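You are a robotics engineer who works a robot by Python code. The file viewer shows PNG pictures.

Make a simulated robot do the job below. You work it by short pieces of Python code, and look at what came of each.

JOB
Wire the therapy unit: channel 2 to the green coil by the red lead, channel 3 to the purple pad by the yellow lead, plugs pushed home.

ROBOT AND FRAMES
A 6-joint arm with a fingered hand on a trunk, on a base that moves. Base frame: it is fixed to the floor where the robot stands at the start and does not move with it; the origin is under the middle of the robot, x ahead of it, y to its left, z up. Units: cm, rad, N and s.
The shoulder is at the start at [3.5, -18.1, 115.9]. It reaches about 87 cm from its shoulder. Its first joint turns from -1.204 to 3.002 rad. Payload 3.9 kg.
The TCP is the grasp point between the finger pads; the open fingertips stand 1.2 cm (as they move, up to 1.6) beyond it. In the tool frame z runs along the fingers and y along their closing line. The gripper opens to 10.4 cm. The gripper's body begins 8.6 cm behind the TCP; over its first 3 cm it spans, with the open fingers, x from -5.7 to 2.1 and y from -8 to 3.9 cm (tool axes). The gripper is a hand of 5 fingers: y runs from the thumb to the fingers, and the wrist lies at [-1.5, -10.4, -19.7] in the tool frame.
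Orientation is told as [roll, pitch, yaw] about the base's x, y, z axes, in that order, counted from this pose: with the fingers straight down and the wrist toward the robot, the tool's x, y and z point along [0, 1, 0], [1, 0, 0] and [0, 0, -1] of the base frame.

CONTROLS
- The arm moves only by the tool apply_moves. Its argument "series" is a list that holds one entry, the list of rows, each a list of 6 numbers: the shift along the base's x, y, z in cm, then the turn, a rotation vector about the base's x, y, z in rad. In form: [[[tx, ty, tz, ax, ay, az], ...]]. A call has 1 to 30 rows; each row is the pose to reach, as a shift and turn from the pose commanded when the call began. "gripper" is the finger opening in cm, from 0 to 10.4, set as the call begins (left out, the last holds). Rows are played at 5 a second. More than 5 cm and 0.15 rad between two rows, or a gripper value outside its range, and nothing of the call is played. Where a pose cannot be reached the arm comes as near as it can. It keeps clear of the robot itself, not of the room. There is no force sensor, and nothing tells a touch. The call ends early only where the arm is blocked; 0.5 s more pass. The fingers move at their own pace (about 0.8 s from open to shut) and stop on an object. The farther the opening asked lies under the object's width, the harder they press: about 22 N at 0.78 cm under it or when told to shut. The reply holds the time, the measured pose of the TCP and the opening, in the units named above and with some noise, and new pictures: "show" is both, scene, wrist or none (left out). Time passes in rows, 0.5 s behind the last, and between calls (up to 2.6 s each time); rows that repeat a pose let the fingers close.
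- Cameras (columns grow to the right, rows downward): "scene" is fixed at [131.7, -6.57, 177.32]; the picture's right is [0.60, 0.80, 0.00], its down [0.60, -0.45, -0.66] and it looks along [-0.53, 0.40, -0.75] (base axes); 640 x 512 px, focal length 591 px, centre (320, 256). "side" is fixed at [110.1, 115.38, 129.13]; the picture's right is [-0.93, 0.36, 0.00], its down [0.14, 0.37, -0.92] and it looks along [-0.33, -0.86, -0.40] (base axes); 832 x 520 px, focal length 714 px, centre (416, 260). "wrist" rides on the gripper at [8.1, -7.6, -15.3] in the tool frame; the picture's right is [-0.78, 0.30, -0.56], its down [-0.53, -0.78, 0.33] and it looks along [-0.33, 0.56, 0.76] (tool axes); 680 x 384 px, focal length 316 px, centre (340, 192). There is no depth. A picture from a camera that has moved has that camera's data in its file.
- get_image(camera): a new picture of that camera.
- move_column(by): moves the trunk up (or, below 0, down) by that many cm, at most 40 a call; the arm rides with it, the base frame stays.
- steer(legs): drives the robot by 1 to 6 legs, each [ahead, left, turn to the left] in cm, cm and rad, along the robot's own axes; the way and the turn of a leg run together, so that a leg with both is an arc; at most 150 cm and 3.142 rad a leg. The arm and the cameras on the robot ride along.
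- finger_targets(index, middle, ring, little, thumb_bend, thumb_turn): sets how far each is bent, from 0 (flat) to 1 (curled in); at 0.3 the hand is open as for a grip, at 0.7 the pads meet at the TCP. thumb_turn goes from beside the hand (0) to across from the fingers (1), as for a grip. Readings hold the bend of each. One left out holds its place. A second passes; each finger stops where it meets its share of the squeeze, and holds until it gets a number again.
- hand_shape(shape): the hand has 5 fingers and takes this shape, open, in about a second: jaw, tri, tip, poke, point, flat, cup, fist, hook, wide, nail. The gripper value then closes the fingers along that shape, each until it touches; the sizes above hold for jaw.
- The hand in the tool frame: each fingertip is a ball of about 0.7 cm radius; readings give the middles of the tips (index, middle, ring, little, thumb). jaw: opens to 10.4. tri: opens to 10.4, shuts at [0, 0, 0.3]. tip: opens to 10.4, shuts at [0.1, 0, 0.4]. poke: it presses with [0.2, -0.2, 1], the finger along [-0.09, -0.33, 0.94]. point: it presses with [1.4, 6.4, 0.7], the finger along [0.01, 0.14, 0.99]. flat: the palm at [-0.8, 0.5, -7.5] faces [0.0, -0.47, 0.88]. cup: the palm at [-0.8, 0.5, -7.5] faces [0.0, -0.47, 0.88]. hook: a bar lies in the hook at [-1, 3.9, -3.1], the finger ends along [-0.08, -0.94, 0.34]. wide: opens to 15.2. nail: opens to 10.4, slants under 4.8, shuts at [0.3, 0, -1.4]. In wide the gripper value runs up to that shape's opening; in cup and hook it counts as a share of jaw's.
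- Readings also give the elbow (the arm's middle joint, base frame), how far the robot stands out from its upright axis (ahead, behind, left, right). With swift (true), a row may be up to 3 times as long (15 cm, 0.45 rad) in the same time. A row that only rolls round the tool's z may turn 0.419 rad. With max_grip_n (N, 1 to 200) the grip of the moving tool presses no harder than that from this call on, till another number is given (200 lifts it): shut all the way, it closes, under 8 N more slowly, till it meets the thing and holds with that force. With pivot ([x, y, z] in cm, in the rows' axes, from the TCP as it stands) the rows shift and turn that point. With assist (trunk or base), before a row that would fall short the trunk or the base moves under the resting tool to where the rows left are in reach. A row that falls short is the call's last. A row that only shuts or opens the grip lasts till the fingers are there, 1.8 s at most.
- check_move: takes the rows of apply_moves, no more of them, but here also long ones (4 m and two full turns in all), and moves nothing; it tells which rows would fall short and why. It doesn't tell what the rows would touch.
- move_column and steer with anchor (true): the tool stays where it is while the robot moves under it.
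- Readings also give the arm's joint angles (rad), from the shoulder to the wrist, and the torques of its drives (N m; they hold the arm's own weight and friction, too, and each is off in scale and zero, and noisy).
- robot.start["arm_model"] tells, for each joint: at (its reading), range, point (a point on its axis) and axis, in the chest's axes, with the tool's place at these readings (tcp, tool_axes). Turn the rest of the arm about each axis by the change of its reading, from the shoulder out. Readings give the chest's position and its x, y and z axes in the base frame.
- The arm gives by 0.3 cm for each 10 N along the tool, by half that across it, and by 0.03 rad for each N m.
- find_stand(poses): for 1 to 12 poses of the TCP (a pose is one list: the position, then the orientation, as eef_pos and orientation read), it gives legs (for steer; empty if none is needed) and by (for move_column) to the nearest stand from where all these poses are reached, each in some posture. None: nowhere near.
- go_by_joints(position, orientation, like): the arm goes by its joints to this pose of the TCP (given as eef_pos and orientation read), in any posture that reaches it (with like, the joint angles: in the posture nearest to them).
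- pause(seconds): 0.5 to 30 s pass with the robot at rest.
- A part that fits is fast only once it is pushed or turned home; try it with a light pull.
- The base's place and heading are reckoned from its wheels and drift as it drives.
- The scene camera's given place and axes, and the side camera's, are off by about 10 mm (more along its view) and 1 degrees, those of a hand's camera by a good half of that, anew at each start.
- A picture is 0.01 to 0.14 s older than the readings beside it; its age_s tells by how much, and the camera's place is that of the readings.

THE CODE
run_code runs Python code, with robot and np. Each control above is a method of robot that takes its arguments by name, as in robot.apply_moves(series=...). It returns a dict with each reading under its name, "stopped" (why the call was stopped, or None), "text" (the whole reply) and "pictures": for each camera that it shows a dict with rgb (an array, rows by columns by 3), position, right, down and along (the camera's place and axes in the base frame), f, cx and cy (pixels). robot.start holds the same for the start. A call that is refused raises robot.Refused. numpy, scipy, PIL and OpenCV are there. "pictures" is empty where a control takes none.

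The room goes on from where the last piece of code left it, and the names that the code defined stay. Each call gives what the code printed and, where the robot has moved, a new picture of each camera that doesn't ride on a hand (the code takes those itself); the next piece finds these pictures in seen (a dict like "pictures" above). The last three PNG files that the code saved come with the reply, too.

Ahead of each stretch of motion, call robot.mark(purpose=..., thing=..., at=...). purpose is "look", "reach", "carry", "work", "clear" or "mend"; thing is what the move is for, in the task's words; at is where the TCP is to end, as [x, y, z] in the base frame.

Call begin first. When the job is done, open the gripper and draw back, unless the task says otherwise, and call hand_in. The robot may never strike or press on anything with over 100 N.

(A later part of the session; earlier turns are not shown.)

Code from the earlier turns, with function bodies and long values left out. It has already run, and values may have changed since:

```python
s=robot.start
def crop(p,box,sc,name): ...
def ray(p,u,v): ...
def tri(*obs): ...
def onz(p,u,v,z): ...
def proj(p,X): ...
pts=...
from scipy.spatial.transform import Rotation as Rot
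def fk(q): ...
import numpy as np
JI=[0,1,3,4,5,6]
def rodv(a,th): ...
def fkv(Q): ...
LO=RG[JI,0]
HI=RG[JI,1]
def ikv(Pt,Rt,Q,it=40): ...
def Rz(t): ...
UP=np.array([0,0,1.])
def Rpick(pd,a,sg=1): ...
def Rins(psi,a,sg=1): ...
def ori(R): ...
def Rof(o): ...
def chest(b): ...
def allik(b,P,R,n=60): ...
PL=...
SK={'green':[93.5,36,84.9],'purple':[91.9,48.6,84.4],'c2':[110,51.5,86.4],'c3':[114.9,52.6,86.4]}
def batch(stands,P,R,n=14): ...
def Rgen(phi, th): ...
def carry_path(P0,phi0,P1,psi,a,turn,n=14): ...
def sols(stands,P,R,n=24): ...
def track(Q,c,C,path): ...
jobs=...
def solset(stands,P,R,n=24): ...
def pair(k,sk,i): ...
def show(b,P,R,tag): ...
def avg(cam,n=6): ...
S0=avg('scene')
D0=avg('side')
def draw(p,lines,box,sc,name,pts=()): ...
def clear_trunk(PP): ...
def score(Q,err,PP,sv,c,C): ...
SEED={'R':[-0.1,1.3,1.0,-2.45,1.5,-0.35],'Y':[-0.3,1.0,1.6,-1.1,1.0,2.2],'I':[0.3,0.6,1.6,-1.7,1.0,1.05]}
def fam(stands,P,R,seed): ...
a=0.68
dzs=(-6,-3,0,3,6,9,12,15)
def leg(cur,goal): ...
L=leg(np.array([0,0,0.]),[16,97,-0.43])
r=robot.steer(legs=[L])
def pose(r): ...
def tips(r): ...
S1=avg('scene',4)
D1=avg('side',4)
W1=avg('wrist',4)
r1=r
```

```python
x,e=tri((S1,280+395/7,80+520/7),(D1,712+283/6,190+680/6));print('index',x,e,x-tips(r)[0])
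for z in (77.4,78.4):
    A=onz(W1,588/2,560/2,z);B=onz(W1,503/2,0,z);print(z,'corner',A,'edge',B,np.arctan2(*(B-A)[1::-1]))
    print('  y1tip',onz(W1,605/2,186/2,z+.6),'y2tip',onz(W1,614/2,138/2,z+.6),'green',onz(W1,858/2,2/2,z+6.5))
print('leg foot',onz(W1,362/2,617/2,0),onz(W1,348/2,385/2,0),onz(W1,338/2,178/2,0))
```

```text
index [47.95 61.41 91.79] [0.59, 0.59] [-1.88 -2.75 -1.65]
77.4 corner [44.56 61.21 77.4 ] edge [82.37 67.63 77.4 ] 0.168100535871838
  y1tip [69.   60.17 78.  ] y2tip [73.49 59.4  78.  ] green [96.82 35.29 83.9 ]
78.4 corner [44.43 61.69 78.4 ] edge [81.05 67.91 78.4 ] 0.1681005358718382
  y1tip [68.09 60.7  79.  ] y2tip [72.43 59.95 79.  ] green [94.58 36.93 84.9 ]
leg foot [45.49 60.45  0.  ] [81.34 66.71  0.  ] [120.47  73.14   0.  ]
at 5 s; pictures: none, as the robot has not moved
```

```python
cur=np.array(r['robot x, y, heading'])
L=leg(cur,[74.6,100.6,-0.429]);print(L)
r=robot.steer(legs=[L]);print(r['text'])
S2=avg('scene',4);D2=avg('side',4);W2=avg('wrist',4);r2=r
draw(W2,[],(0,0,680,384),2,'c.png',list(tips(r))+[SK[k] for k in SK])
r=robot.hand_shape(shape='tip');print(r['text'])
S3=avg('scene',4);D3=avg('side',4);W3=avg('wrist',4);r3=r
draw(W3,[],(0,0,680,384),2,'b.png',list(tips(r)))
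```

```text
[52.38500526909332, 25.511993708000638, 0.0]
t: 9.6
eef_pos: [102.83, 67.78, 93.7]
orientation: [0.006, 0.004, -0.426]
grip_width: 10.37
shape: jaw
bend: [0.3, 0.3, 0.3, 0.3, 0.3, 0.97]
fingertips: [[0.58, 5.83, 0.31], [-1.07, 5.88, 0.37], [-2.77, 5.95, 0.02], [-4.35, 5.73, -1.81], [-0.04, -5.87, 0.17]]
joint angles: [0.461, 0.567, 0.0, 2.429, -2.531, 2.016, -2.674]
joint torques: [9.3, 5.96, -0.79, 3.03, 0.17, -0.72, 0.02]
elbow: [74.58, 60.77, 91.2]
trunk travel left (down, up): [-26.7, 19.0]
robot x, y, heading: [74.9, 99.68, -0.427]
stands out: [46.5, 32.0, 29.2, 43.5]
chest position: [74.38, 99.98, 116.21]
chest axes: [[0.9057, -0.4126, -0.0972], [0.4148, 0.9099, 0.0025], [0.0874, -0.0426, 0.9953]]
t: 10.5
eef_pos: [102.78, 67.77, 93.72]
orientation: [0.006, 0.002, -0.426]
grip_width: 9.89
shape: tip
bend: [0.31, 0.92, 0.92, 0.93, 0.33, 0.97]
fingertips: [[-0.01, 5.89, 0.31], [-0.9, -0.28, -4.67], [-2.5, -0.66, -5.08], [-3.76, -0.92, -5.7], [-0.04, -5.87, 0.17]]
joint angles: [0.461, 0.567, 0.0, 2.431, -2.531, 2.016, -2.672]
joint torques: [9.14, 5.08, -0.98, 3.01, 0.07, -0.62, -0.05]
elbow: [74.58, 60.77, 91.2]
trunk travel left (down, up): [-26.7, 19.0]
robot x, y, heading: [74.9, 99.68, -0.427]
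stands out: [45.6, 32.0, 29.2, 43.6]
chest position: [74.33, 99.98, 116.21]
chest axes: [[0.9057, -0.4127, -0.0969], [0.4148, 0.9099, 0.0027], [0.087, -0.0426, 0.9953]]
at 10 s; pictures: scene, side, c.png, b.png
```

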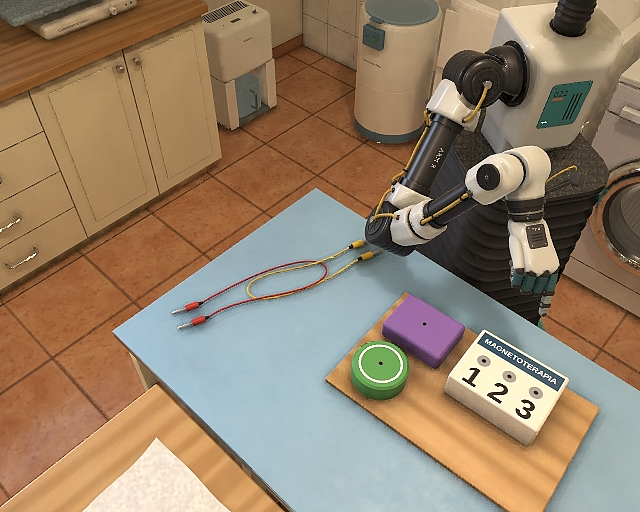

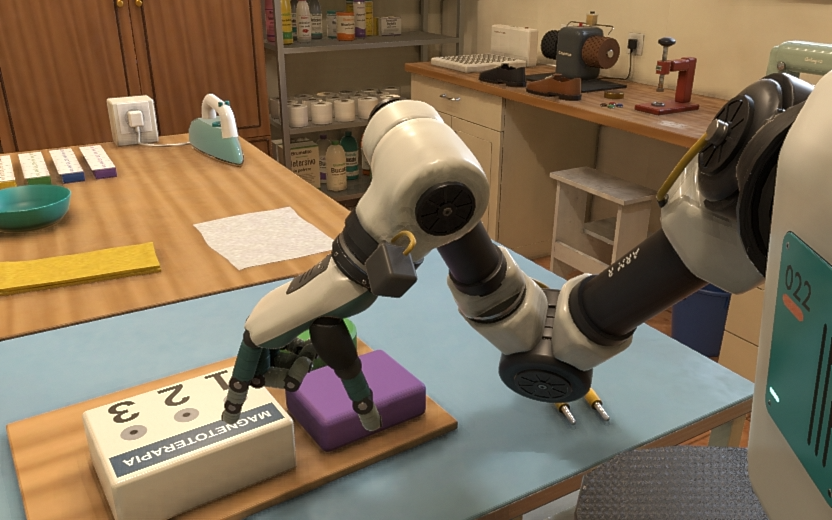

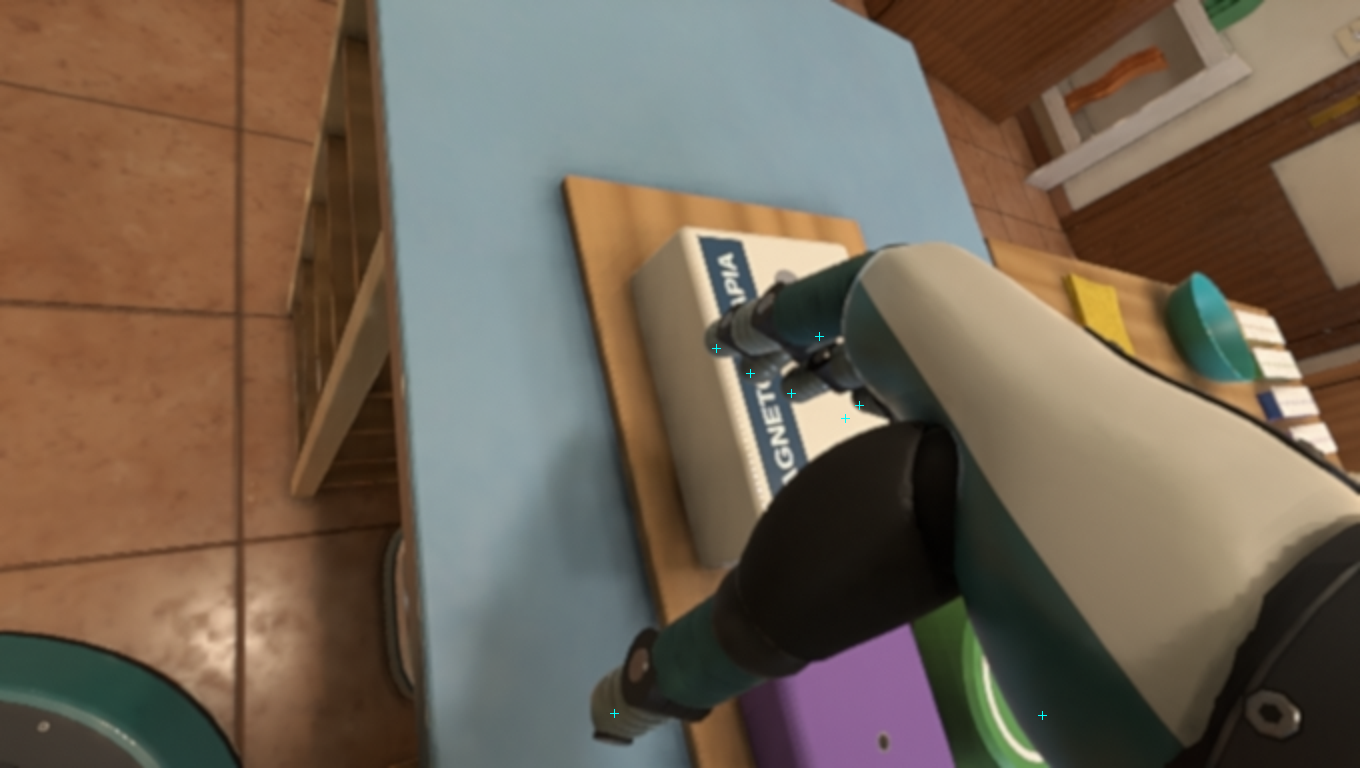

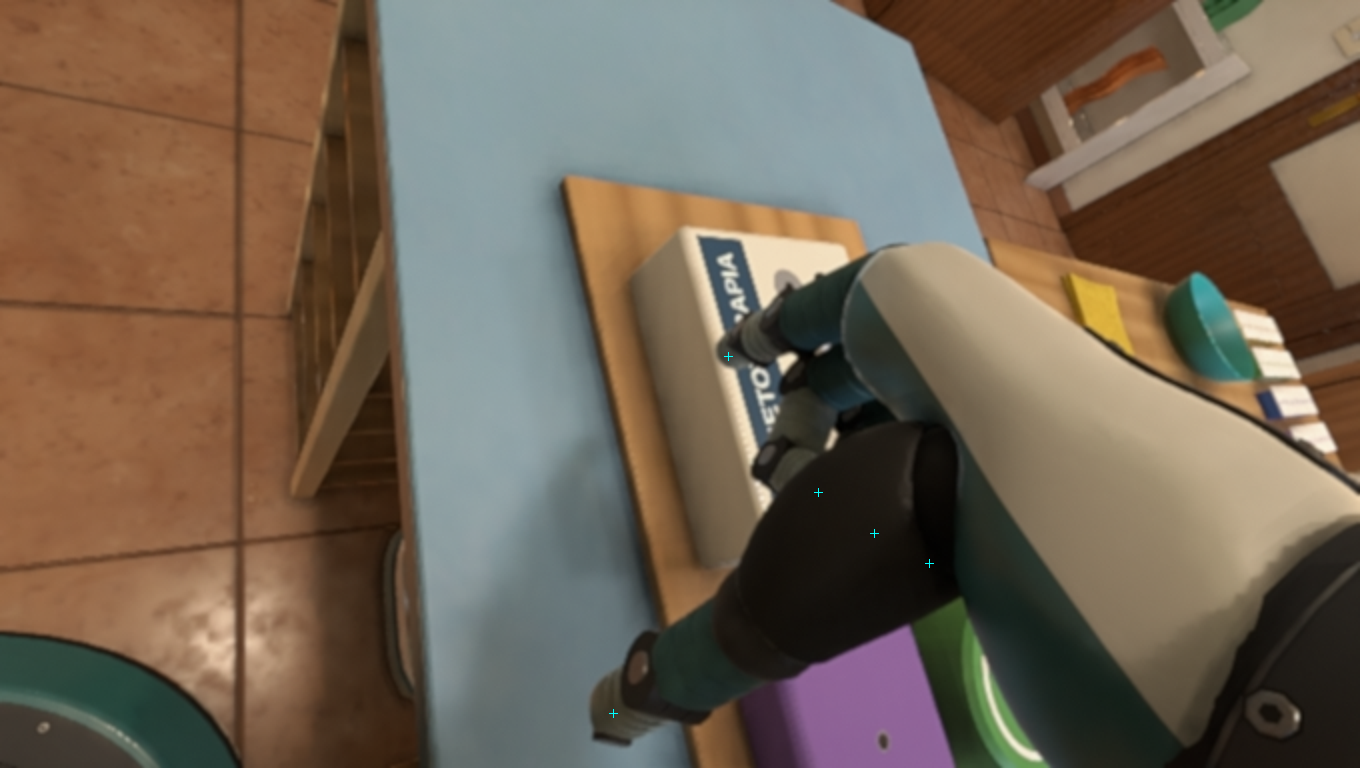

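```python
draw(D3,[],(200,220,440,450),5,'a.png',tips(r3))
draw(S3,[],(440,250,620,450),6,'b.png',tips(r3))
draw(W3,[],(270,70,480,384),4,'c.png')
```

```text
at 10 s; pictures: a.png, b.png, c.png
```

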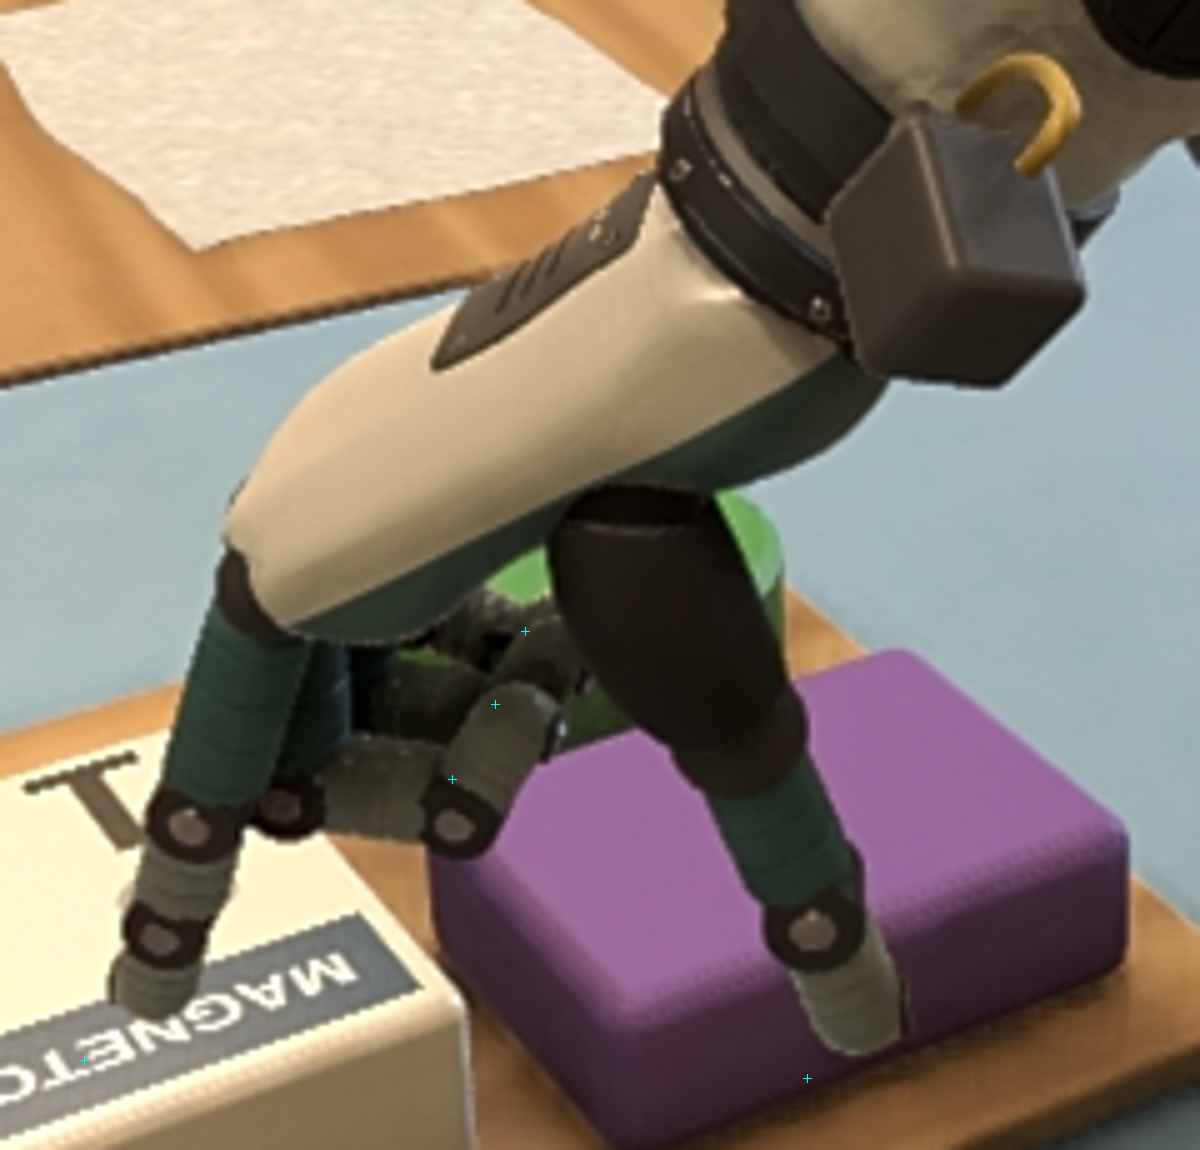

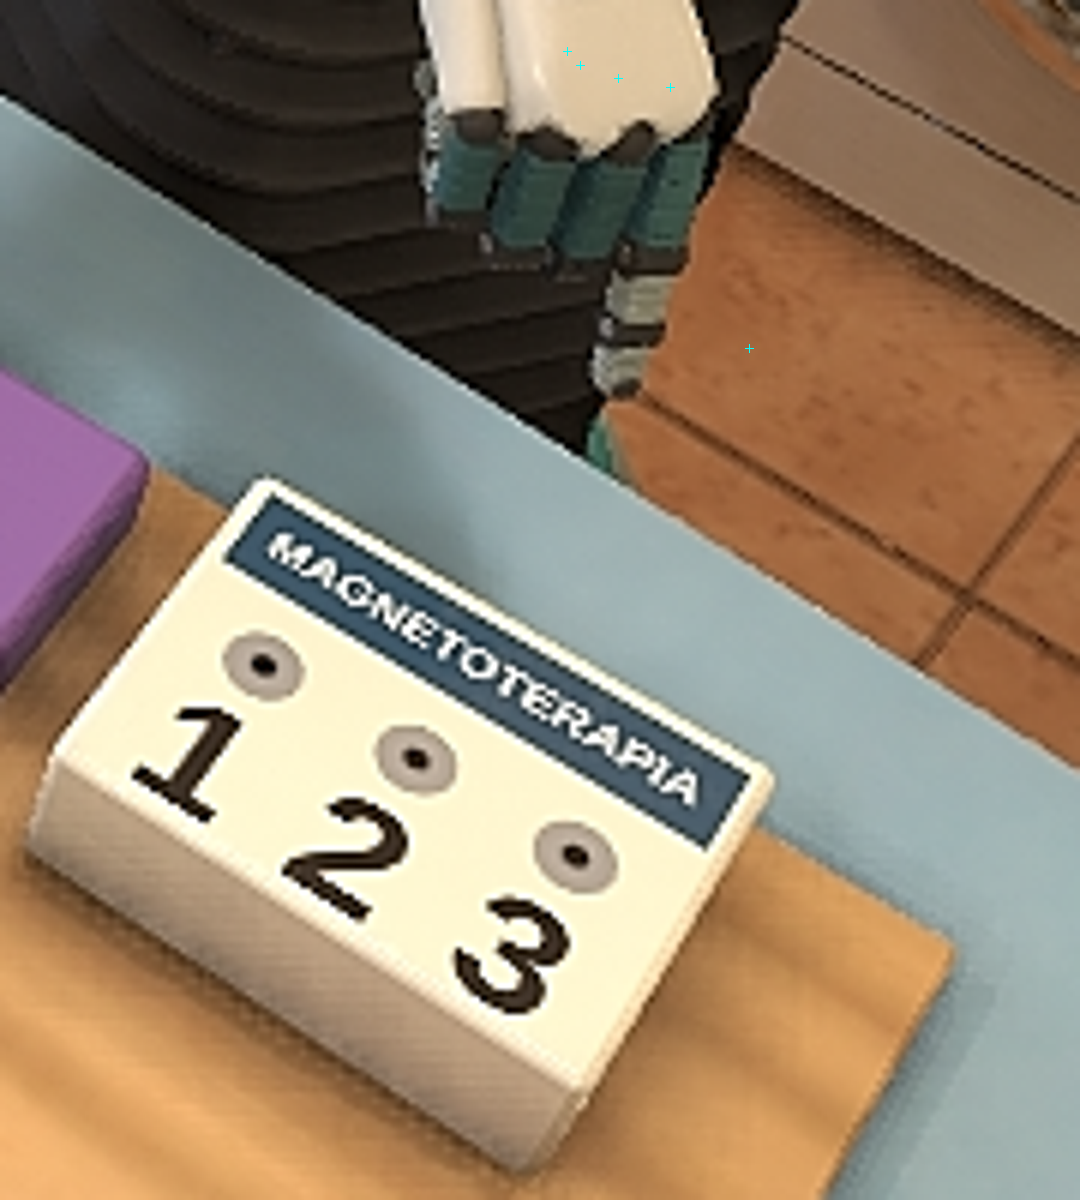

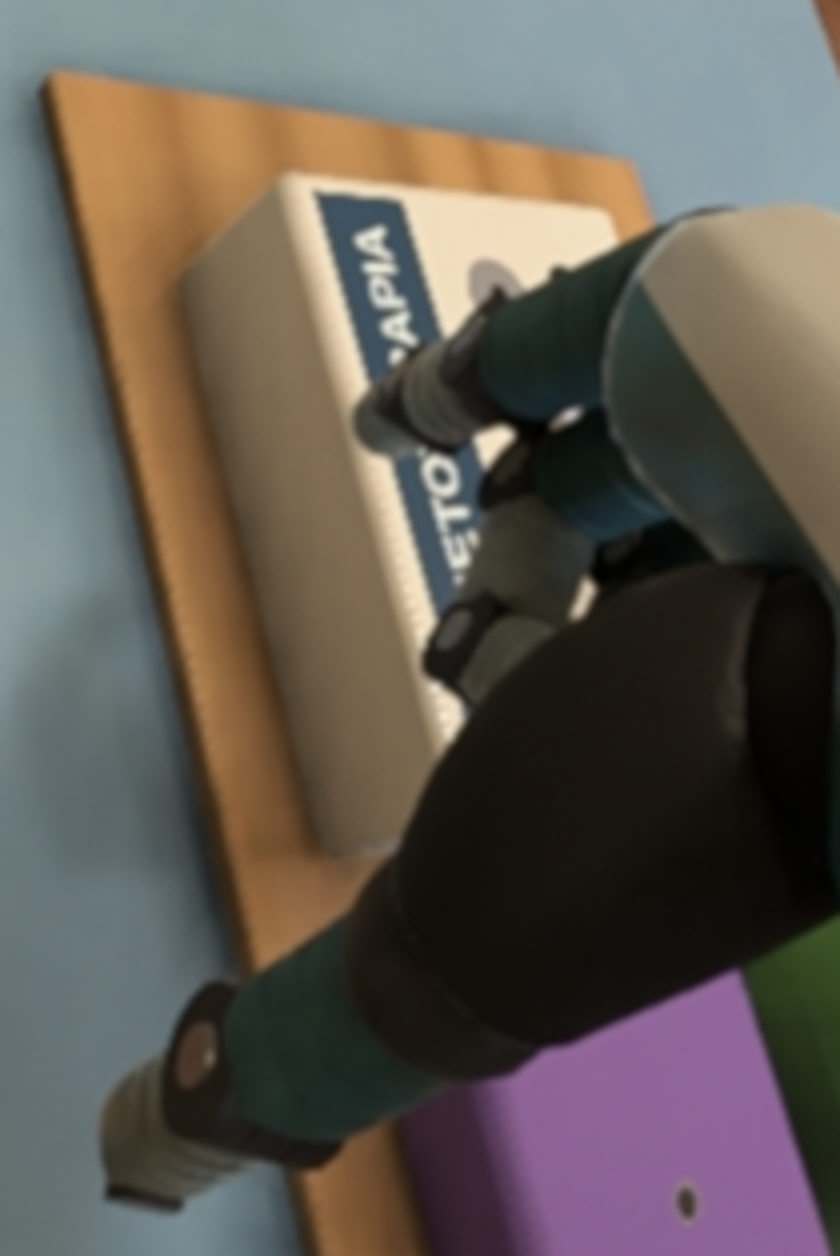

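```python
from scipy.optimize import least_squares
def hole(p,u,v,rad=4):
    g=p['rgb'].astype(float).sum(2)
    for _ in range(3):
        yy,xx=np.mgrid[int(v)-rad-1:int(v)+rad+2,int(u)-rad-1:int(u)+rad+2]
        m=np.hypot(xx+.5-u,yy+.5-v)<=rad;G=g[yy,xx]
        th=np.percentile(G[m],70)*0.75+G[m].min()*0.25
        w=np.maximum(th-G,0)*m;u=(w*(xx+.5)).sum()/w.sum();v=(w*(yy+.5)).sum()/w.sum()
    return u,v
OBS=[]  # (kind, pic, name or xyz, u, v, sigma, epoch)
def ob(kind,p,n,u,v,sg=0.5,ep=2): OBS.append((kind,{k:p[k] for k in p if k!='rgb'},n,u,v,sg,ep))
for k in ('green','purple','c1','c2','c3'):
    ob('S',S0,k,*hole(S0,*pts[k][0],3),0.25);ob('D',D0,k,*hole(D0,*pts[k][1],4),0.25)
for k in ('r1tip','r2tip','y1tip','y2tip','r1back','r2back','y1back','y2back','tabA','tabB','boardB'):
    ob('S',S0,k,*pts[k][0],1.2);ob('D',D0,k,*pts[k][1],1.2)
for k,(u,v) in dict(LA=(273,492),LB=(222,559),LC=(752,773),LD=(706,850),boardC=(953,940)).items(): ob('S',S3,k,440+u/6,250+v/6)
for k,(u,v) in dict(LA=(675,385),LB=(633,339),LC=(172,563),LD=(148,505)).items(): ob('D',D0,k,60+u/3,290+v/3)
ob('S',S0,'boardA',320+21/4,280+398/4,0.7);ob('D',D0,'boardD',7,424,1.0)
for k,(u,v) in dict(LC=(316,192),LD=(402,200),boardC=(51,72),boardD=(636,162)).items(): ob('W',W3,k,270+u/4,70+v/4,0.8)
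ob('W',W3,'purple',*hole(W3,270+686/4,70+1202/4,5),0.5)
T3=tips(r3)
ob('D',D3,T3[0],200+153/5,220+977/5,1.0);ob('D',D3,T3[4],200+856/5,220+1008/5,1.0);ob('S',S3,T3[0],440+620/6,250+372/6,1.0)
ob('W',W3,T3[0],270+390/4,70+420/4,2.0);ob('W',W3,T3[4],270+150/4,70+1145/4,2.0)
T1=tips(r1)
ob('S',S1,T1[0],280+395/7,80+520/7,1.5,1);ob('D',D1,T1[0],712+283/6,190+680/6,1.0,1)
for k,(u,v) in dict(y1tip=(605,186),y2tip=(614,138),tabB=(588,560),boardA=(878,100),y1back=(688,224),y2back=(690,179)).items(): ob('W',W1,k,u/2,v/2,1.5,1)
ob('D',D0,tips(s)[0],440+132/3,408/3,1.5,0)
X0={k:tri((S0,*a_),(D0,*b_))[0] for k,(a_,b_) in pts.items() if b_[0]}
X0.update(LA=[101,54,86],LB=[101,52,86],LC=[117,58,86],LD=[117,56,86],boardC=[122,64,79.6],boardD=[128,38,79.6])
SAMEZ=[['c1','c2','c3','LA','LB','LC','LD'],['boardA','boardB','boardC','boardD'],['tabA','tabB'],['r1back','r2back','y1back','y2back']]
def adj(p,c):
    B=np.array([p['right'],p['down'],p['along']]).T;u_,_,v_=np.linalg.svd(B);B=u_@v_
    B2=B@Rot.from_rotvec(c[3:]).as_matrix();q=dict(p)
    q.update(position=p['position']+B@c[:3],right=B2[:,0],down=B2[:,1],along=B2[:,2]);return q
def mv(p,d):
    R=Rz(d[2]);c0=np.array([75,60,0]);q=dict(p)
    q.update(position=R@(p['position']-c0)+c0+[d[0],d[1],0],right=R@p['right'],down=R@p['down'],along=R@p['along']);return q
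def mvp(X,d):
    c0=np.array([75,60,0]);return Rz(d[2])@(X-c0)+c0+[d[0],d[1],0]
CAL={}
def solve(verbose=True):
    names=sorted({o[2] for o in OBS if isinstance(o[2],str)})
    def unpack(x): return dict(S=x[:6],D=x[6:12],W=x[12:18],d0=x[18:21],d1=x[21:24]),dict(zip(names,x[24:].reshape(-1,3)))
    def res(x,split=False):
        c,X=unpack(x);out=[];cache={}
        for kind,p,n,u,v,sg,ep in OBS:
            if kind in 'SD':
                if kind not in cache: cache[kind]=mv(adj(p,c[kind]),c['d0'])
                q=cache[kind]
            else:
                q=adj(p,c['W'])
                if ep<2: q=mv(q,c['d%d'%ep])
            Y=X[n] if isinstance(n,str) else (n if ep>=2 else mvp(n,c['d%d'%ep]))
            out.append((proj(q,Y)-[u,v])/sg)
        if split: return out
        out+= [c['S']/[.8,.8,1.5,.012,.012,.012],c['D']/[.8,.8,1.5,.012,.012,.012],c['W']/[.4,.4,.6,.008,.008,.008],c['d0']/[5,5,.04],c['d1']/[3,3,.03]]
        for g in SAMEZ:
            z=np.array([X[k][2] for k in g if k in X]);out.append((z-z.mean())/0.03)
        return np.concatenate(out)
    x0=np.concatenate([CAL.get('x',np.zeros(24)),np.ravel([X0[k] for k in names])])
    sol=least_squares(res,x0,loss='soft_l1',f_scale=2,x_scale='jac');c,X=unpack(sol.x);CAL.update(c);CAL['x']=sol.x[:24];X0.update(X)
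    sd=np.sqrt(np.diag(np.linalg.inv(sol.jac.T@sol.jac)))[24:].reshape(-1,3)
    if verbose:
        for k in c: print(k,np.round(c[k],4).tolist())
        for k,e in zip(names,sd): print(k,X[k],e)
        for o,e in zip(OBS,res(sol.x,True)):
            if np.abs(e).max()>1.6: print('res',o[0],o[2],o[6],e*o[5])
def cS(p): return mv(adj(p,CAL['S']),CAL['d0'])
def cD(p): return mv(adj(p,CAL['D']),CAL['d0'])
def cW(p): return adj(p,CAL['W'])
solve()
```

```text
S [0.1532, -0.0414, -0.2709, 0.009, 0.0145, 0.004]
D [0.1173, 0.4129, 0.241, 0.0033, -0.0047, -0.0035]
W [-0.1221, 0.2129, 0.2905, 0.0016, -0.0044, -0.0043]
d0 [1.2527, 1.0756, 0.0097]
d1 [1.3989, -0.4143, -0.0082]
LA [102.76  58.25  87.12] [0.09 0.16 0.12]
LB [103.58  55.17  87.12] [0.11 0.17 0.12]
LC [117.9   61.85  87.13] [0.11 0.15 0.12]
LD [118.63  58.85  87.12] [0.13 0.17 0.12]
boardA [90.03 30.69 81.03] [0.32 0.34 0.18]
boardB [83.83 56.83 81.03] [0.21 0.29 0.18]
boardC [124.06  66.49  81.04] [0.16 0.18 0.18]
boardD [130.51  40.25  81.03] [0.28 0.35 0.18]
c1 [106.86  53.26  87.14] [0.11 0.16 0.12]
c2 [111.71  54.44  87.13] [0.11 0.16 0.12]
c3 [116.54  55.62  87.14] [0.12 0.17 0.12]
green [95.56 38.94 85.66] [0.21 0.25 0.14]
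purple [93.88 51.51 85.36] [0.14 0.2  0.12]
r1back [60.49 20.98 80.86] [0.49 0.54 0.17]
r1tip [59.3  15.24 80.75] [0.54 0.57 0.29]
r2back [64.47 20.19 80.86] [0.47 0.52 0.17]
r2tip [63.22 14.49 80.71] [0.52 0.55 0.29]
tabA [55.19  4.05 79.69] [0.61 0.63 0.21]
tabB [45.53 62.37 79.69] [0.42 0.49 0.2 ]
y1back [66.74 55.75 80.86] [0.3  0.37 0.17]
y1tip [67.55 61.62 80.71] [0.29 0.35 0.2 ]
y2back [70.63 55.15 80.86] [0.28 0.35 0.17]
y2tip [71.52 60.99 80.7 ] [0.27 0.33 0.2 ]
at 10 s; pictures: none, as the robot has not moved
```

```python
Sc=cS(S0)
for nm,L in dict(R1=[(110,516),(180,490),(243,471),(264,462)],R2=[(140,590),(210,562),(275,543),(295,535)],Y1=[(1118,144),(1068,161),(1012,180),(996,188)],Y2=[(1165,201),(1113,220),(1057,238),(1040,246)]).items():
    P=np.array([onz(Sc,150+u/5,210+v/5,80.8) for u,v in L]);print(nm,P[:,:2].ravel(),np.linalg.norm(np.diff(P,axis=0),axis=1),np.arctan2(*(P[0]-P[3])[1::-1]))
SK={k:X0[k].copy() for k in SK}
def chest_r(r,dz=0): return np.array(r['chest position'])+[0,0,dz],Rot.from_matrix(np.array(r['chest axes']).T).as_matrix()
def qof(r): return np.array(r['joint angles'])[JI]
def ik1(r,P,R,q,dz=0,it=40):
    c,C=chest_r(r,dz);Q,err,PP,sv=ikv((C.T@(np.array(P)-c))[None],(C.T@R)[None],np.array(q,float)[None],it)
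    return Q[0],dict(err=round(err[0],2),lim=round(np.minimum(Q-LO,HI-Q).min(),2),sv=round(sv[0],2),trunk=round(clear_trunk(PP)[0],1),elb=PP[0,2]@C.T+c)
def fk1(r,q,dz=0):
    c,C=chest_r(r,dz);p,R,PP,A=fkv(np.array(q,float)[None]);return C@p[0]+c,C@R[0],PP[0]@C.T+c
print(fk1(r,qof(r))[0],r['eef_pos'])
for aa in (0.55,0.68):
  for dz in (-3,0,3):
    for P in ([64.1,18.4,81.1],[64.1,18.4,88],[60.1,19.2,81.1]):
        print(aa,dz,P,*ik1(r,P,Rgen(-1.79,aa),SEED['R'],dz))
```

```text
R1 [59.21 15.26 59.75 18.15 60.43 20.68 60.54 21.6 ] [2.94 2.62 0.93] -1.777564245253663
R2 [63.18 14.49 63.65 17.37 64.39 19.91 64.53 20.75] [2.92 2.65 0.85] -1.782661821344504
Y1 [67.89 61.58 67.34 59.08 66.73 56.31 66.68 55.43] [2.56 2.83 0.89] 1.3768176346977519
Y2 [71.82 60.96 71.29 58.35 70.63 55.68 70.54 54.78] [2.66 2.76 0.91] 1.3672181004744874
[102.77  68.06  93.99] [102.78, 67.77, 93.72]
0.55 -3 [64.1, 18.4, 81.1] [ 0.1   1.35  0.99 -2.56  1.62 -0.56] {'err': np.float64(0.0), 'lim': np.float64(0.3), 'sv': np.float64(0.14), 'trunk': np.float64(24.9), 'elb': array([ 59.77,  51.53, 105.74])}
0.55 -3 [64.1, 18.4, 88] [-0.28  1.68  1.01 -2.08  1.52 -0.46] {'err': np.float64(0.25), 'lim': np.float64(0.48), 'sv': np.float64(0.02), 'trunk': np.float64(29.6), 'elb': array([ 60.56,  50.53, 115.25])}
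0.55 -3 [60.1, 19.2, 81.1] [-0.39  1.59  0.99 -2.11  1.38 -0.4 ] {'err': np.float64(0.71), 'lim': np.float64(0.62), 'sv': np.float64(0.02), 'trunk': np.float64(28.1), 'elb': array([ 59.35,  50.86, 111.99])}
0.55 0 [64.1, 18.4, 81.1] [ 0.15  1.27  0.94 -2.66  1.59 -0.58] {'err': np.float64(0.0), 'lim': np.float64(0.2), 'sv': np.float64(0.16), 'trunk': np.float64(23.5), 'elb': array([ 60.56,  51.94, 106.3 ])}
0.55 0 [64.1, 18.4, 88] [-0.    1.48  1.03 -2.4   1.63 -0.54] {'err': np.float64(0.0), 'lim': np.float64(0.38), 'sv': np.float64(0.09), 'trunk': np.float64(26.9), 'elb': array([ 59.21,  51.08, 112.52])}
0.55 0 [60.1, 19.2, 81.1] [-0.17  1.42  0.96 -2.35  1.45 -0.47] {'err': np.float64(0.0), 'lim': np.float64(0.51), 'sv': np.float64(0.11), 'trunk': np.float64(25.8), 'elb': array([ 58.31,  51.73, 110.45])}
0.55 3 [64.1, 18.4, 81.1] [ 0.21  1.19  0.87 -2.75  1.55 -0.59] {'err': np.float64(0.0), 'lim': np.float64(0.11), 'sv': np.float64(0.18), 'trunk': np.float64(22.1), 'elb': array([ 61.66,  52.37, 107.13])}
0.55 3 [64.1, 18.4, 88] [ 0.08  1.38  1.   -2.53  1.63 -0.56] {'err': np.float64(0.0), 'lim': np.float64(0.33), 'sv': np.float64(0.13), 'trunk': np.float64(25.3), 'elb': array([ 59.59,  51.42, 112.54])}
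0.55 3 [60.1, 19.2, 81.1] [-0.04  1.31  0.91 -2.52  1.45 -0.51] {'err': np.float64(0.0), 'lim': np.float64(0.34), 'sv': np.float64(0.15), 'trunk': np.float64(23.9), 'elb': array([ 58.79,  52.36, 109.99])}
0.68 -3 [64.1, 18.4, 81.1] [-0.02  1.38  1.08 -2.57  1.59 -0.38] {'err': np.float64(0.0), 'lim': np.float64(0.29), 'sv': np.float64(0.14), 'trunk': np.float64(25.2), 'elb': array([ 59.03,  51.68, 106.27])}
0.68 -3 [64.1, 18.4, 88] [ 0.19  1.39  1.17 -2.64  1.78 -0.46] {'err': np.float64(5.51), 'lim': np.float64(0.22), 'sv': np.float64(0.13), 'trunk': np.float64(25.6), 'elb': array([ 60.16,  51.11, 107.13])}
0.68 -3 [60.1, 19.2, 81.1] [-0.97  1.9   1.01 -1.71  1.09 -0.06] {'err': np.float64(5.19), 'lim': np.float64(0.18), 'sv': np.float64(0.15), 'trunk': np.float64(28.9), 'elb': array([ 67.21,  49.19, 115.39])}
0.68 0 [64.1, 18.4, 81.1] [ 0.06  1.28  1.03 -2.69  1.57 -0.41] {'err': np.float64(0.0), 'lim': np.float64(0.17), 'sv': np.float64(0.17), 'trunk': np.float64(23.5), 'elb': array([ 59.67,  52.23, 106.36])}
0.68 0 [64.1, 18.4, 88] [-0.19  1.55  1.11 -2.33  1.55 -0.32] {'err': np.float64(0.0), 'lim': np.float64(0.46), 'sv': np.float64(0.05), 'trunk': np.float64(27.9), 'elb': array([ 59.19,  50.93, 114.57])}
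0.68 0 [60.1, 19.2, 81.1] [-0.28  1.45  1.05 -2.39  1.42 -0.27] {'err': np.float64(0.0), 'lim': np.float64(0.47), 'sv': np.float64(0.1), 'trunk': np.float64(26.2), 'elb': array([ 58.02,  51.73, 111.1 ])}
0.68 3 [64.1, 18.4, 81.1] [ 0.12  1.19  0.97 -2.79  1.53 -0.43] {'err': np.float64(0.0), 'lim': np.float64(0.07), 'sv': np.float64(0.2), 'trunk': np.float64(22.0), 'elb': array([ 60.66,  52.8 , 106.86])}
0.68 3 [64.1, 18.4, 88] [-0.04  1.41  1.09 -2.53  1.59 -0.37] {'err': np.float64(0.0), 'lim': np.float64(0.33), 'sv': np.float64(0.12), 'trunk': np.float64(25.7), 'elb': array([ 58.92,  51.52, 113.26])}
0.68 3 [60.1, 19.2, 81.1] [-0.13  1.32  1.   -2.57  1.43 -0.33] {'err': np.float64(0.0), 'lim': np.float64(0.29), 'sv': np.float64(0.16), 'trunk': np.float64(24.0), 'elb': array([ 58.11,  52.6 , 110.11])}
at 10 s; pictures: none, as the robot has not moved
```

```python
P3,R3=pose(r3)
for nm,(ud,uw) in dict(DIP=((455,825),(452,632)),PIP=((283,803),(510,470))).items():
    x,e=tri((cD(D3),200+ud[0]/5,220+ud[1]/5),(cW(W3),270+uw[0]/4,70+uw[1]/4));print(nm,R3.T@(x-P3),e)
a=0.62
def resample(path,dp=3.5,dr=0.125,nmin=1,ease=True):
    # path: dense list of (P,R); rows evenly spread with soft start and end
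    Ps=np.array([p for p,_ in path]);Rs=Rot.from_matrix(np.array([R for _,R in path]))
    ds=np.maximum(np.linalg.norm(np.diff(Ps,axis=0),axis=1)/dp,(Rs[1:]*Rs[:-1].inv()).magnitude()/dr)+1e-9
    S=np.concatenate([[0],np.cumsum(ds)])
    n=max(nmin,int(np.ceil(S[-1]+(1.6 if ease and S[-1]>2 else 0))))
    w=np.ones(n)
    if ease and n>=4: w[0]=w[-1]=0.4;w[1]=w[-2]=0.8
    t=np.cumsum(w)/w.sum()*S[-1];t[-1]=S[-1]
    from scipy.spatial.transform import Slerp
    Rn=Slerp(S,Rs)(np.minimum(t,S[-1])).as_matrix()
    return [(np.array([np.interp(x,S,Ps[:,k]) for k in range(3)]),R) for x,R in zip(t,Rn)]
def rows_of(wp,P0,R0_): return [[float(v) for v in (*(P-P0),*Rot.from_matrix(R@R0_.T).as_rotvec())] for P,R in wp]
def line(P0,Ra,P1,Rb,n=20):
    w=Rot.from_matrix(Rb@Ra.T).as_rotvec()
    return [(P0+(np.array(P1)-P0)*t,Rot.from_rotvec(w*t).as_matrix()@Ra) for t in np.linspace(0,1,n)]
def jpath(r,P1,R1,seed,n=60,lift=0,start=None):
    q0=qof(r);P0,Ra=start or pose(r);q0,_=ik1(r,P0,Ra,q0)
    q1,info=ik1(r,P1,R1,seed);print('goal',q1,info)
    out=[]
    for t in np.linspace(0,1,n):
        P,R,_=fk1(r,q0+(q1-q0)*t);out.append((P+UP*lift*np.sin(np.pi*t),R))
    return out
def audit(r,wp,every=2,dz=0,q=None):
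    q=qof(r) if q is None else q
    for i,(P,R) in enumerate(wp):
        q2,inf=ik1(r,P,R,q,dz,15)
        if i%every==0 or i==len(wp)-1 or inf['err']>0.1: print(i,P,'q',q2,'dq %.2f'%np.abs(q2-q).max(),'err %.2f sv %.2f trunk %.1f elbz %.0f camz %.0f'%(inf['err'],inf['sv'],inf['trunk'],inf['elb'][2],(P+R@[8.1,-7.6,-15.3])[2]))
        q=q2
    return q
H=np.array([64.1,18.6,85.5]);RH=Rgen(-1.783,a)
path=jpath(r,H,RH,SEED['R']);wp=resample(path,4.2,0.135);audit(r,wp)
rows=rows_of(wp,*pose(r));print(len(rows));print(robot.check_move(series=[rows])['text'])
```

```text
DIP [-0.13  0.63 -2.93] [0.02, 0.02]
PIP [-0.3   3.47 -3.08] [0.01, 0.01]
goal [-0.05  1.44  1.07 -2.46  1.59 -0.43] {'err': np.float64(0.0), 'lim': np.float64(0.4), 'sv': np.float64(0.11), 'trunk': np.float64(26.1), 'elb': array([ 58.96,  51.37, 111.09])}
0 [102.76  67.17  93.16] q [ 0.44  0.6   2.4  -2.51  1.99 -2.63] dq 0.05 err 0.00 sv 0.21 trunk 10.4 elbz 91 camz 109
2 [102.44  64.29  90.63] q [ 0.41  0.66  2.29 -2.51  1.96 -2.46] dq 0.09 err 0.00 sv 0.23 trunk 11.7 elbz 92 camz 107
4 [101.64  60.78  87.84] q [ 0.36  0.74  2.18 -2.51  1.92 -2.27] dq 0.09 err 0.00 sv 0.24 trunk 13.2 elbz 93 camz 105
6 [100.3   56.93  85.17] q [ 0.32  0.81  2.07 -2.5   1.89 -2.08] dq 0.09 err 0.00 sv 0.26 trunk 14.6 elbz 94 camz 103
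8 [98.37 52.79 82.73] q [ 0.28  0.88  1.95 -2.5   1.85 -1.9 ] dq 0.09 err 0.00 sv 0.26 trunk 16.0 elbz 96 camz 100
10 [95.82 48.4  80.62] q [ 0.24  0.95  1.84 -2.49  1.82 -1.71] dq 0.09 err 0.00 sv 0.26 trunk 17.4 elbz 97 camz 98
12 [92.64 43.84 78.98] q [ 0.2   1.02  1.73 -2.49  1.79 -1.53] dq 0.09 err 0.00 sv 0.26 trunk 18.7 elbz 99 camz 96
14 [88.86 39.21 77.95] q [ 0.16  1.09  1.62 -2.48  1.75 -1.35] dq 0.09 err 0.00 sv 0.25 trunk 20.0 elbz 101 camz 95
16 [84.56 34.61 77.65] q [ 0.12  1.16  1.51 -2.48  1.72 -1.16] dq 0.09 err 0.00 sv 0.23 trunk 21.3 elbz 103 camz 94
18 [79.84 30.16 78.17] q [ 0.08  1.23  1.4  -2.48  1.69 -0.98] dq 0.09 err 0.00 sv 0.20 trunk 22.6 elbz 105 camz 95
20 [74.83 25.99 79.58] q [ 0.04  1.29  1.29 -2.47  1.66 -0.81] dq 0.09 err 0.00 sv 0.18 trunk 23.8 elbz 107 camz 97
22 [69.7  22.2  81.91] q [-0.    1.36  1.19 -2.47  1.62 -0.63] dq 0.09 err 0.00 sv 0.14 trunk 24.9 elbz 109 camz 99
24 [65.1  19.21 84.77] q [-0.04  1.42  1.09 -2.46  1.6  -0.47] dq 0.07 err 0.00 sv 0.11 trunk 25.9 elbz 111 camz 102
25 [64.1 18.6 85.5] q [-0.05  1.44  1.07 -2.46  1.59 -0.43] dq 0.04 err 0.00 sv 0.11 trunk 26.1 elbz 111 camz 103
26
every row is in reach
fingertips at the last pose, as now bent (base frame): [[58.4, 19.9, 85.5], [65.1, 22.1, 88.9], [65.8, 23.5, 88.3], [66.3, 24.8, 88.2], [69.8, 17.5, 85.5]]
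at 10 s; pictures: scene, side
```

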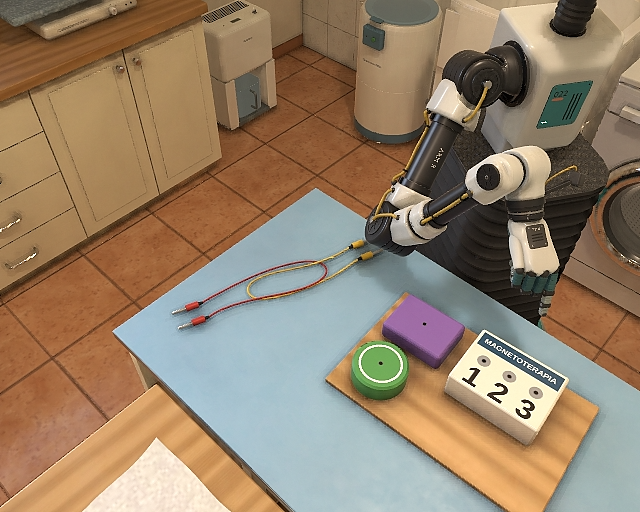

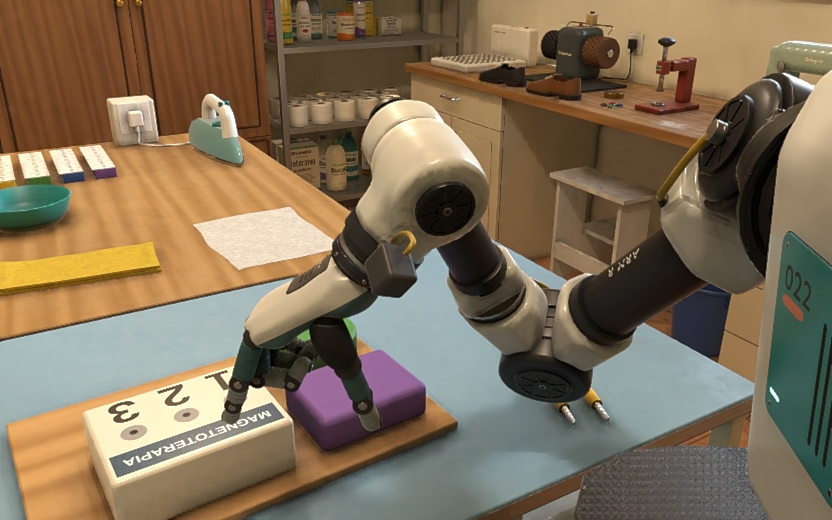

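```python
from scipy.interpolate import PchipInterpolator as PC
def withz(path,ts,zs):
    f=PC(ts,zs);return [(np.array([P[0],P[1],float(f(t))]),R) for (P,R),t in zip(path,np.linspace(0,1,len(path)))]
path2=withz(path,[0,0.3,0.55,0.8,1],[r['eef_pos'][2],94,92,88,85.5]);wp=resample(path2,4.2,0.135);audit(r,wp)
rows=rows_of(wp,*pose(r));print(len(rows));print(robot.check_move(series=[rows])['text'])
```

```text
0 [102.76  67.17  93.76] q [ 0.47  0.6   2.4  -2.5   2.01 -2.62] dq 0.05 err 0.00 sv 0.21 trunk 10.5 elbz 92 camz 109
1 [102.66  65.92  93.84] q [ 0.49  0.63  2.35 -2.48  2.01 -2.54] dq 0.08 err 1.26 sv 0.22 trunk 11.2 elbz 92 camz 110
2 [102.44  64.29  93.91] q [ 0.52  0.67  2.3  -2.46  2.01 -2.44] dq 0.10 err 2.62 sv 0.22 trunk 12.1 elbz 93 camz 111
3 [102.1   62.58  93.95] q [ 0.54  0.71  2.24 -2.44  2.01 -2.34] dq 0.10 err 3.76 sv 0.23 trunk 13.1 elbz 94 camz 111
4 [101.64  60.78  93.98] q [ 0.55  0.75  2.19 -2.41  2.01 -2.25] dq 0.10 err 4.68 sv 0.24 trunk 14.1 elbz 95 camz 111
5 [101.04  58.89  93.99] q [ 0.56  0.79  2.14 -2.4   2.01 -2.15] dq 0.09 err 5.41 sv 0.24 trunk 15.1 elbz 96 camz 111
6 [100.3   56.93  94.  ] q [ 0.56  0.84  2.09 -2.38  2.01 -2.06] dq 0.09 err 5.94 sv 0.24 trunk 16.1 elbz 98 camz 111
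7 [99.41 54.89 94.  ] q [ 0.56  0.89  2.04 -2.36  2.01 -1.97] dq 0.09 err 6.27 sv 0.24 trunk 17.1 elbz 99 camz 111
8 [98.37 52.79 93.9 ] q [ 0.55  0.94  2.   -2.35  2.01 -1.89] dq 0.09 err 6.23 sv 0.23 trunk 18.2 elbz 100 camz 111
9 [97.17 50.62 93.66] q [ 0.54  1.    1.95 -2.33  2.01 -1.8 ] dq 0.09 err 5.73 sv 0.22 trunk 19.2 elbz 101 camz 111
10 [95.82 48.4  93.31] q [ 0.51  1.06  1.91 -2.32  2.01 -1.71] dq 0.09 err 4.80 sv 0.21 trunk 20.3 elbz 102 camz 110
11 [94.3  46.13 92.9 ] q [ 0.47  1.12  1.86 -2.3   2.01 -1.62] dq 0.09 err 3.49 sv 0.20 trunk 21.3 elbz 104 camz 110
12 [92.64 43.84 92.45] q [ 0.43  1.18  1.81 -2.29  2.01 -1.53] dq 0.09 err 1.84 sv 0.19 trunk 22.3 elbz 105 camz 109
14 [88.86 39.21 91.49] q [ 0.32  1.31  1.71 -2.25  1.96 -1.33] dq 0.10 err 0.00 sv 0.15 trunk 24.4 elbz 108 camz 108
16 [84.56 34.61 90.15] q [ 0.17  1.44  1.61 -2.19  1.84 -1.12] dq 0.11 err 0.00 sv 0.10 trunk 26.5 elbz 112 camz 107
18 [79.84 30.16 88.73] q [-0.06  1.59  1.48 -2.08  1.66 -0.89] dq 0.13 err 0.00 sv 0.03 trunk 28.7 elbz 116 camz 106
19 [77.36 28.04 88.1 ] q [-0.17  1.66  1.41 -2.03  1.58 -0.77] dq 0.11 err 0.25 sv 0.01 trunk 29.4 elbz 118 camz 105
20 [74.83 25.99 87.55] q [-0.22  1.66  1.35 -2.04  1.55 -0.68] dq 0.09 err 0.41 sv 0.01 trunk 29.4 elbz 118 camz 105
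21 [72.27 24.04 87.02] q [-0.17  1.59  1.29 -2.16  1.59 -0.63] dq 0.11 err 0.33 sv 0.03 trunk 28.5 elbz 116 camz 104
22 [69.7  22.2  86.52] q [-0.19  1.58  1.22 -2.19  1.56 -0.55] dq 0.08 err 0.00 sv 0.04 trunk 28.3 elbz 115 camz 104
24 [65.1  19.21 85.68] q [-0.07  1.46  1.1  -2.42  1.59 -0.46] dq 0.09 err 0.00 sv 0.10 trunk 26.5 elbz 112 camz 103
25 [64.1 18.6 85.5] q [-0.05  1.44  1.07 -2.46  1.59 -0.43] dq 0.05 err 0.00 sv 0.11 trunk 26.1 elbz 111 camz 103
26
would fall short: row 2, 3, 4, 5, 6, 7, 8, 9, 10, 11, 12, 13, 20, 21, 22, 23, 24 (row 2: joint 5 at its end (1 is at the shoulder); short by 0.5 cm and 0.052 rad; another posture of the arm reaches the last pose; with assist the robot looks for a place from which the rows are in reach)
fingertips at the last pose, as now bent (base frame): [[58.4, 19.9, 85.5], [65.1, 22.1, 88.9], [65.8, 23.5, 88.3], [66.3, 24.8, 88.2], [69.8, 17.5, 85.5]]
at 10 s; pictures: scene, side
```

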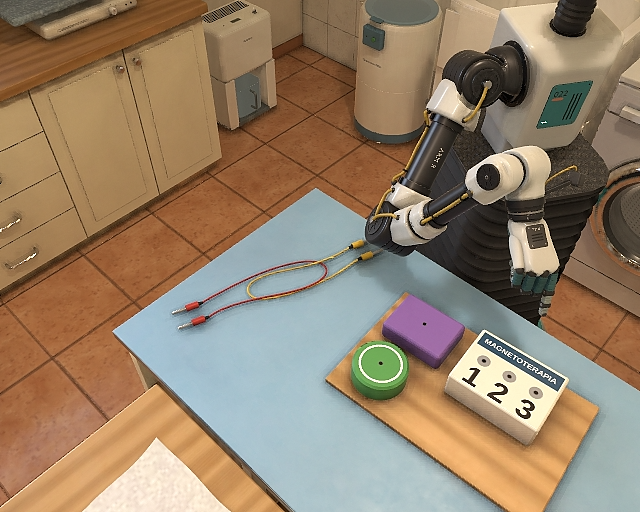

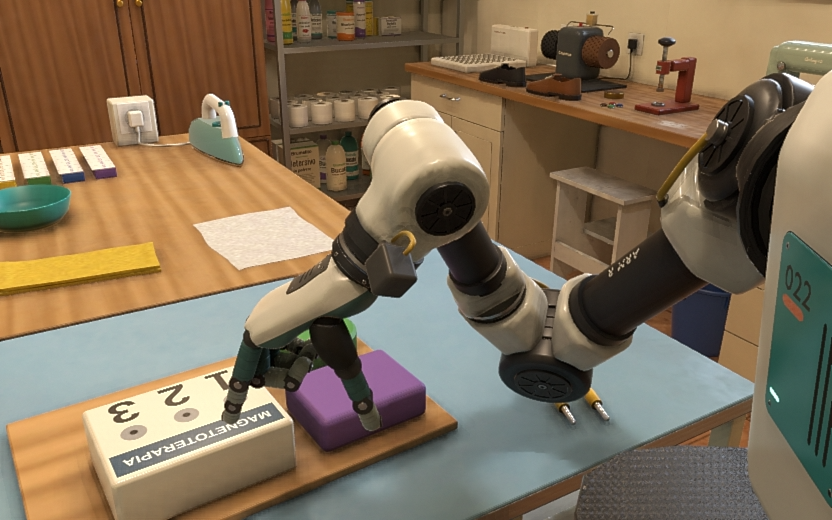

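```python
HP=np.array([[0,0,1.1,],[0,3,1],[0,-3,1],[-4.5,3,-3.2],[-4.5,-1,-3.2],[8.1+2,-7.6,-15.3],[8.1,-7.6,-13],[2.4,3,-8],[2,-6,-8],[-5.8,2,-8]],float)
OBST=[((95.6,38.9),5.5,85.7),((91,51),6,85.4),((97,52),6,85.4),((107,52),7,87.2),((116,54),7,87.2)]
def need(X,extra=()):
    h=np.full(X.shape[:-1],80.8)
    for c,rad,top in list(OBST)+list(extra):
        d=np.maximum(np.linalg.norm(X[...,:2]-c,axis=-1)-rad,0);h=np.maximum(h,top-1.0*d)
    return h
def plan(r,P1,R1,seed,margin=5,hp=HP,extra=(),start=None,dz=0,via=(),n=41,q0=None,svmin=0.1):
    P0,Ra=start or pose(r);c,C=chest_r(r,dz)
    q0,_=ik1(r,P0,Ra,qof(r) if q0 is None else q0,dz);q1,info=ik1(r,P1,R1,seed,dz);print('goal',q1,{k:np.round(v,2).tolist() for k,v in info.items()})
    t=np.linspace(0,1,n);M=np.sin(np.pi*t[:,None]*np.arange(1,5))
    def ev(x):
        Q=q0+(q1-q0)*t[:,None]+M@x.reshape(4,6);p,R,PP,A=fkv(Q)
        J=np.concatenate([np.cross(A,p[:,None]-PP)/30,A],2)
        return Q,p@C.T+c,C@R,PP,np.linalg.svd(J,compute_uv=False)[:,-1]
    def clr(p,R):
        X=p[:,None]+np.einsum('nij,kj->nki',R,hp);return X[...,2]-need(X,extra)
    Q,p,R,PP,sv=ev(np.zeros(24));c0=clr(p,R);m0=c0[0].min();m1=c0[-1].min()
    mg=np.minimum(margin,np.minimum(m0+t*30,m1+(1-t)*30))
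    lm=np.minimum(0.15,np.minimum(np.minimum(Q[0]-LO,HI-Q[0])+t[:,None]*1.5,np.minimum(Q[-1]-LO,HI-Q[-1])+(1-t[:,None])*1.5))
    sm=np.minimum(svmin,np.minimum(sv[0]+t*.3,sv[-1]+(1-t)*.3))
    def res(x):
        Q,p,R,PP,sv=ev(x);el=PP[:,2]@C.T+c
        out=[np.diff(Q,axis=0).ravel()*6,np.diff(p,axis=0).ravel()*0.5,np.diff(p,2,axis=0).ravel()*2,np.diff(R,axis=0).ravel()*5,
             np.maximum(mg[:,None]-clr(p,R),0).ravel()*2,np.maximum(lm-np.minimum(Q-LO,HI-Q),0).ravel()*40,np.maximum(sm-sv,0)*60,
             np.maximum(3-clear_trunk(PP),0)*1.5,np.maximum(need(el,extra)+9-el[:,2],0)]
        for tv,Pv,w in via: out.append((p[int(tv*(n-1))]-Pv)*w)
        return np.concatenate(out)
    x=least_squares(res,np.zeros(24),max_nfev=60).x
    Q,p,R,PP,sv=ev(x);print('min clearance',clr(p,R).min(1)[::4])
    return list(zip(p,R))
path=plan(r,H,RH,SEED['R']);wp=resample(path,4.2,0.135);audit(r,wp)
rows=rows_of(wp,*pose(r));print(len(rows));print(robot.check_move(series=[rows])['text'])
```

```text
goal [-0.05  1.44  1.07 -2.46  1.59 -0.43] {'err': 0.0, 'lim': 0.4, 'sv': 0.11, 'trunk': 26.1, 'elb': [58.96, 51.37, 111.09]}
min clearance [11.82  6.29  4.97  6.36  5.53  5.35  7.44  7.77  7.23  5.93  3.8 ]
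0 [102.53  66.2   93.52] q [ 0.45  0.65  2.39 -2.48  1.96 -2.6 ] dq 0.09 err 0.00 sv 0.21 trunk 11.6 elbz 92 camz 109
2 [100.98  60.04  93.31] q [ 0.42  0.91  2.3  -2.38  1.83 -2.36] dq 0.13 err 0.00 sv 0.20 trunk 16.9 elbz 97 camz 109
4 [98.7  54.69 93.25] q [ 0.37  1.09  2.23 -2.36  1.79 -2.13] dq 0.11 err 0.00 sv 0.17 trunk 20.5 elbz 102 camz 109
6 [96.12 50.11 92.92] q [ 0.32  1.21  2.19 -2.39  1.79 -1.93] dq 0.10 err 0.00 sv 0.16 trunk 22.7 elbz 105 camz 108
8 [93.38 45.84 92.36] q [ 0.26  1.29  2.12 -2.44  1.82 -1.74] dq 0.09 err 0.00 sv 0.15 trunk 24.0 elbz 107 camz 107
10 [90.51 41.61 91.64] q [ 0.21  1.35  2.03 -2.47  1.85 -1.56] dq 0.09 err 0.00 sv 0.14 trunk 25.0 elbz 109 camz 106
12 [87.4  37.41 90.92] q [ 0.16  1.4   1.91 -2.48  1.86 -1.39] dq 0.08 err 0.00 sv 0.13 trunk 25.7 elbz 110 camz 105
14 [83.99 33.43 90.41] q [ 0.11  1.43  1.78 -2.48  1.86 -1.22] dq 0.09 err 0.00 sv 0.12 trunk 26.3 elbz 111 camz 105
16 [80.3  29.8  90.11] q [ 0.07  1.46  1.65 -2.48  1.85 -1.05] dq 0.09 err 0.00 sv 0.11 trunk 26.7 elbz 112 camz 105
18 [76.35 26.43 89.75] q [ 0.03  1.48  1.52 -2.49  1.83 -0.87] dq 0.09 err 0.00 sv 0.10 trunk 27.0 elbz 113 camz 105
20 [72.07 23.19 88.79] q [-0.01  1.48  1.37 -2.49  1.77 -0.69] dq 0.09 err 0.00 sv 0.10 trunk 26.9 elbz 113 camz 105
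22 [67.3  20.14 86.89] q [-0.04  1.46  1.19 -2.48  1.67 -0.52] dq 0.10 err 0.00 sv 0.10 trunk 26.5 elbz 112 camz 104
24 [64.1 18.6 85.5] q [-0.05  1.44  1.07 -2.46  1.59 -0.43] dq 0.04 err 0.00 sv 0.11 trunk 26.1 elbz 111 camz 103
25
every row is in reach
fingertips at the last pose, as now bent (base frame): [[58.4, 19.9, 85.5], [65.1, 22.1, 88.9], [65.8, 23.5, 88.3], [66.3, 24.8, 88.2], [69.8, 17.5, 85.5]]
at 10 s; pictures: scene, side
```

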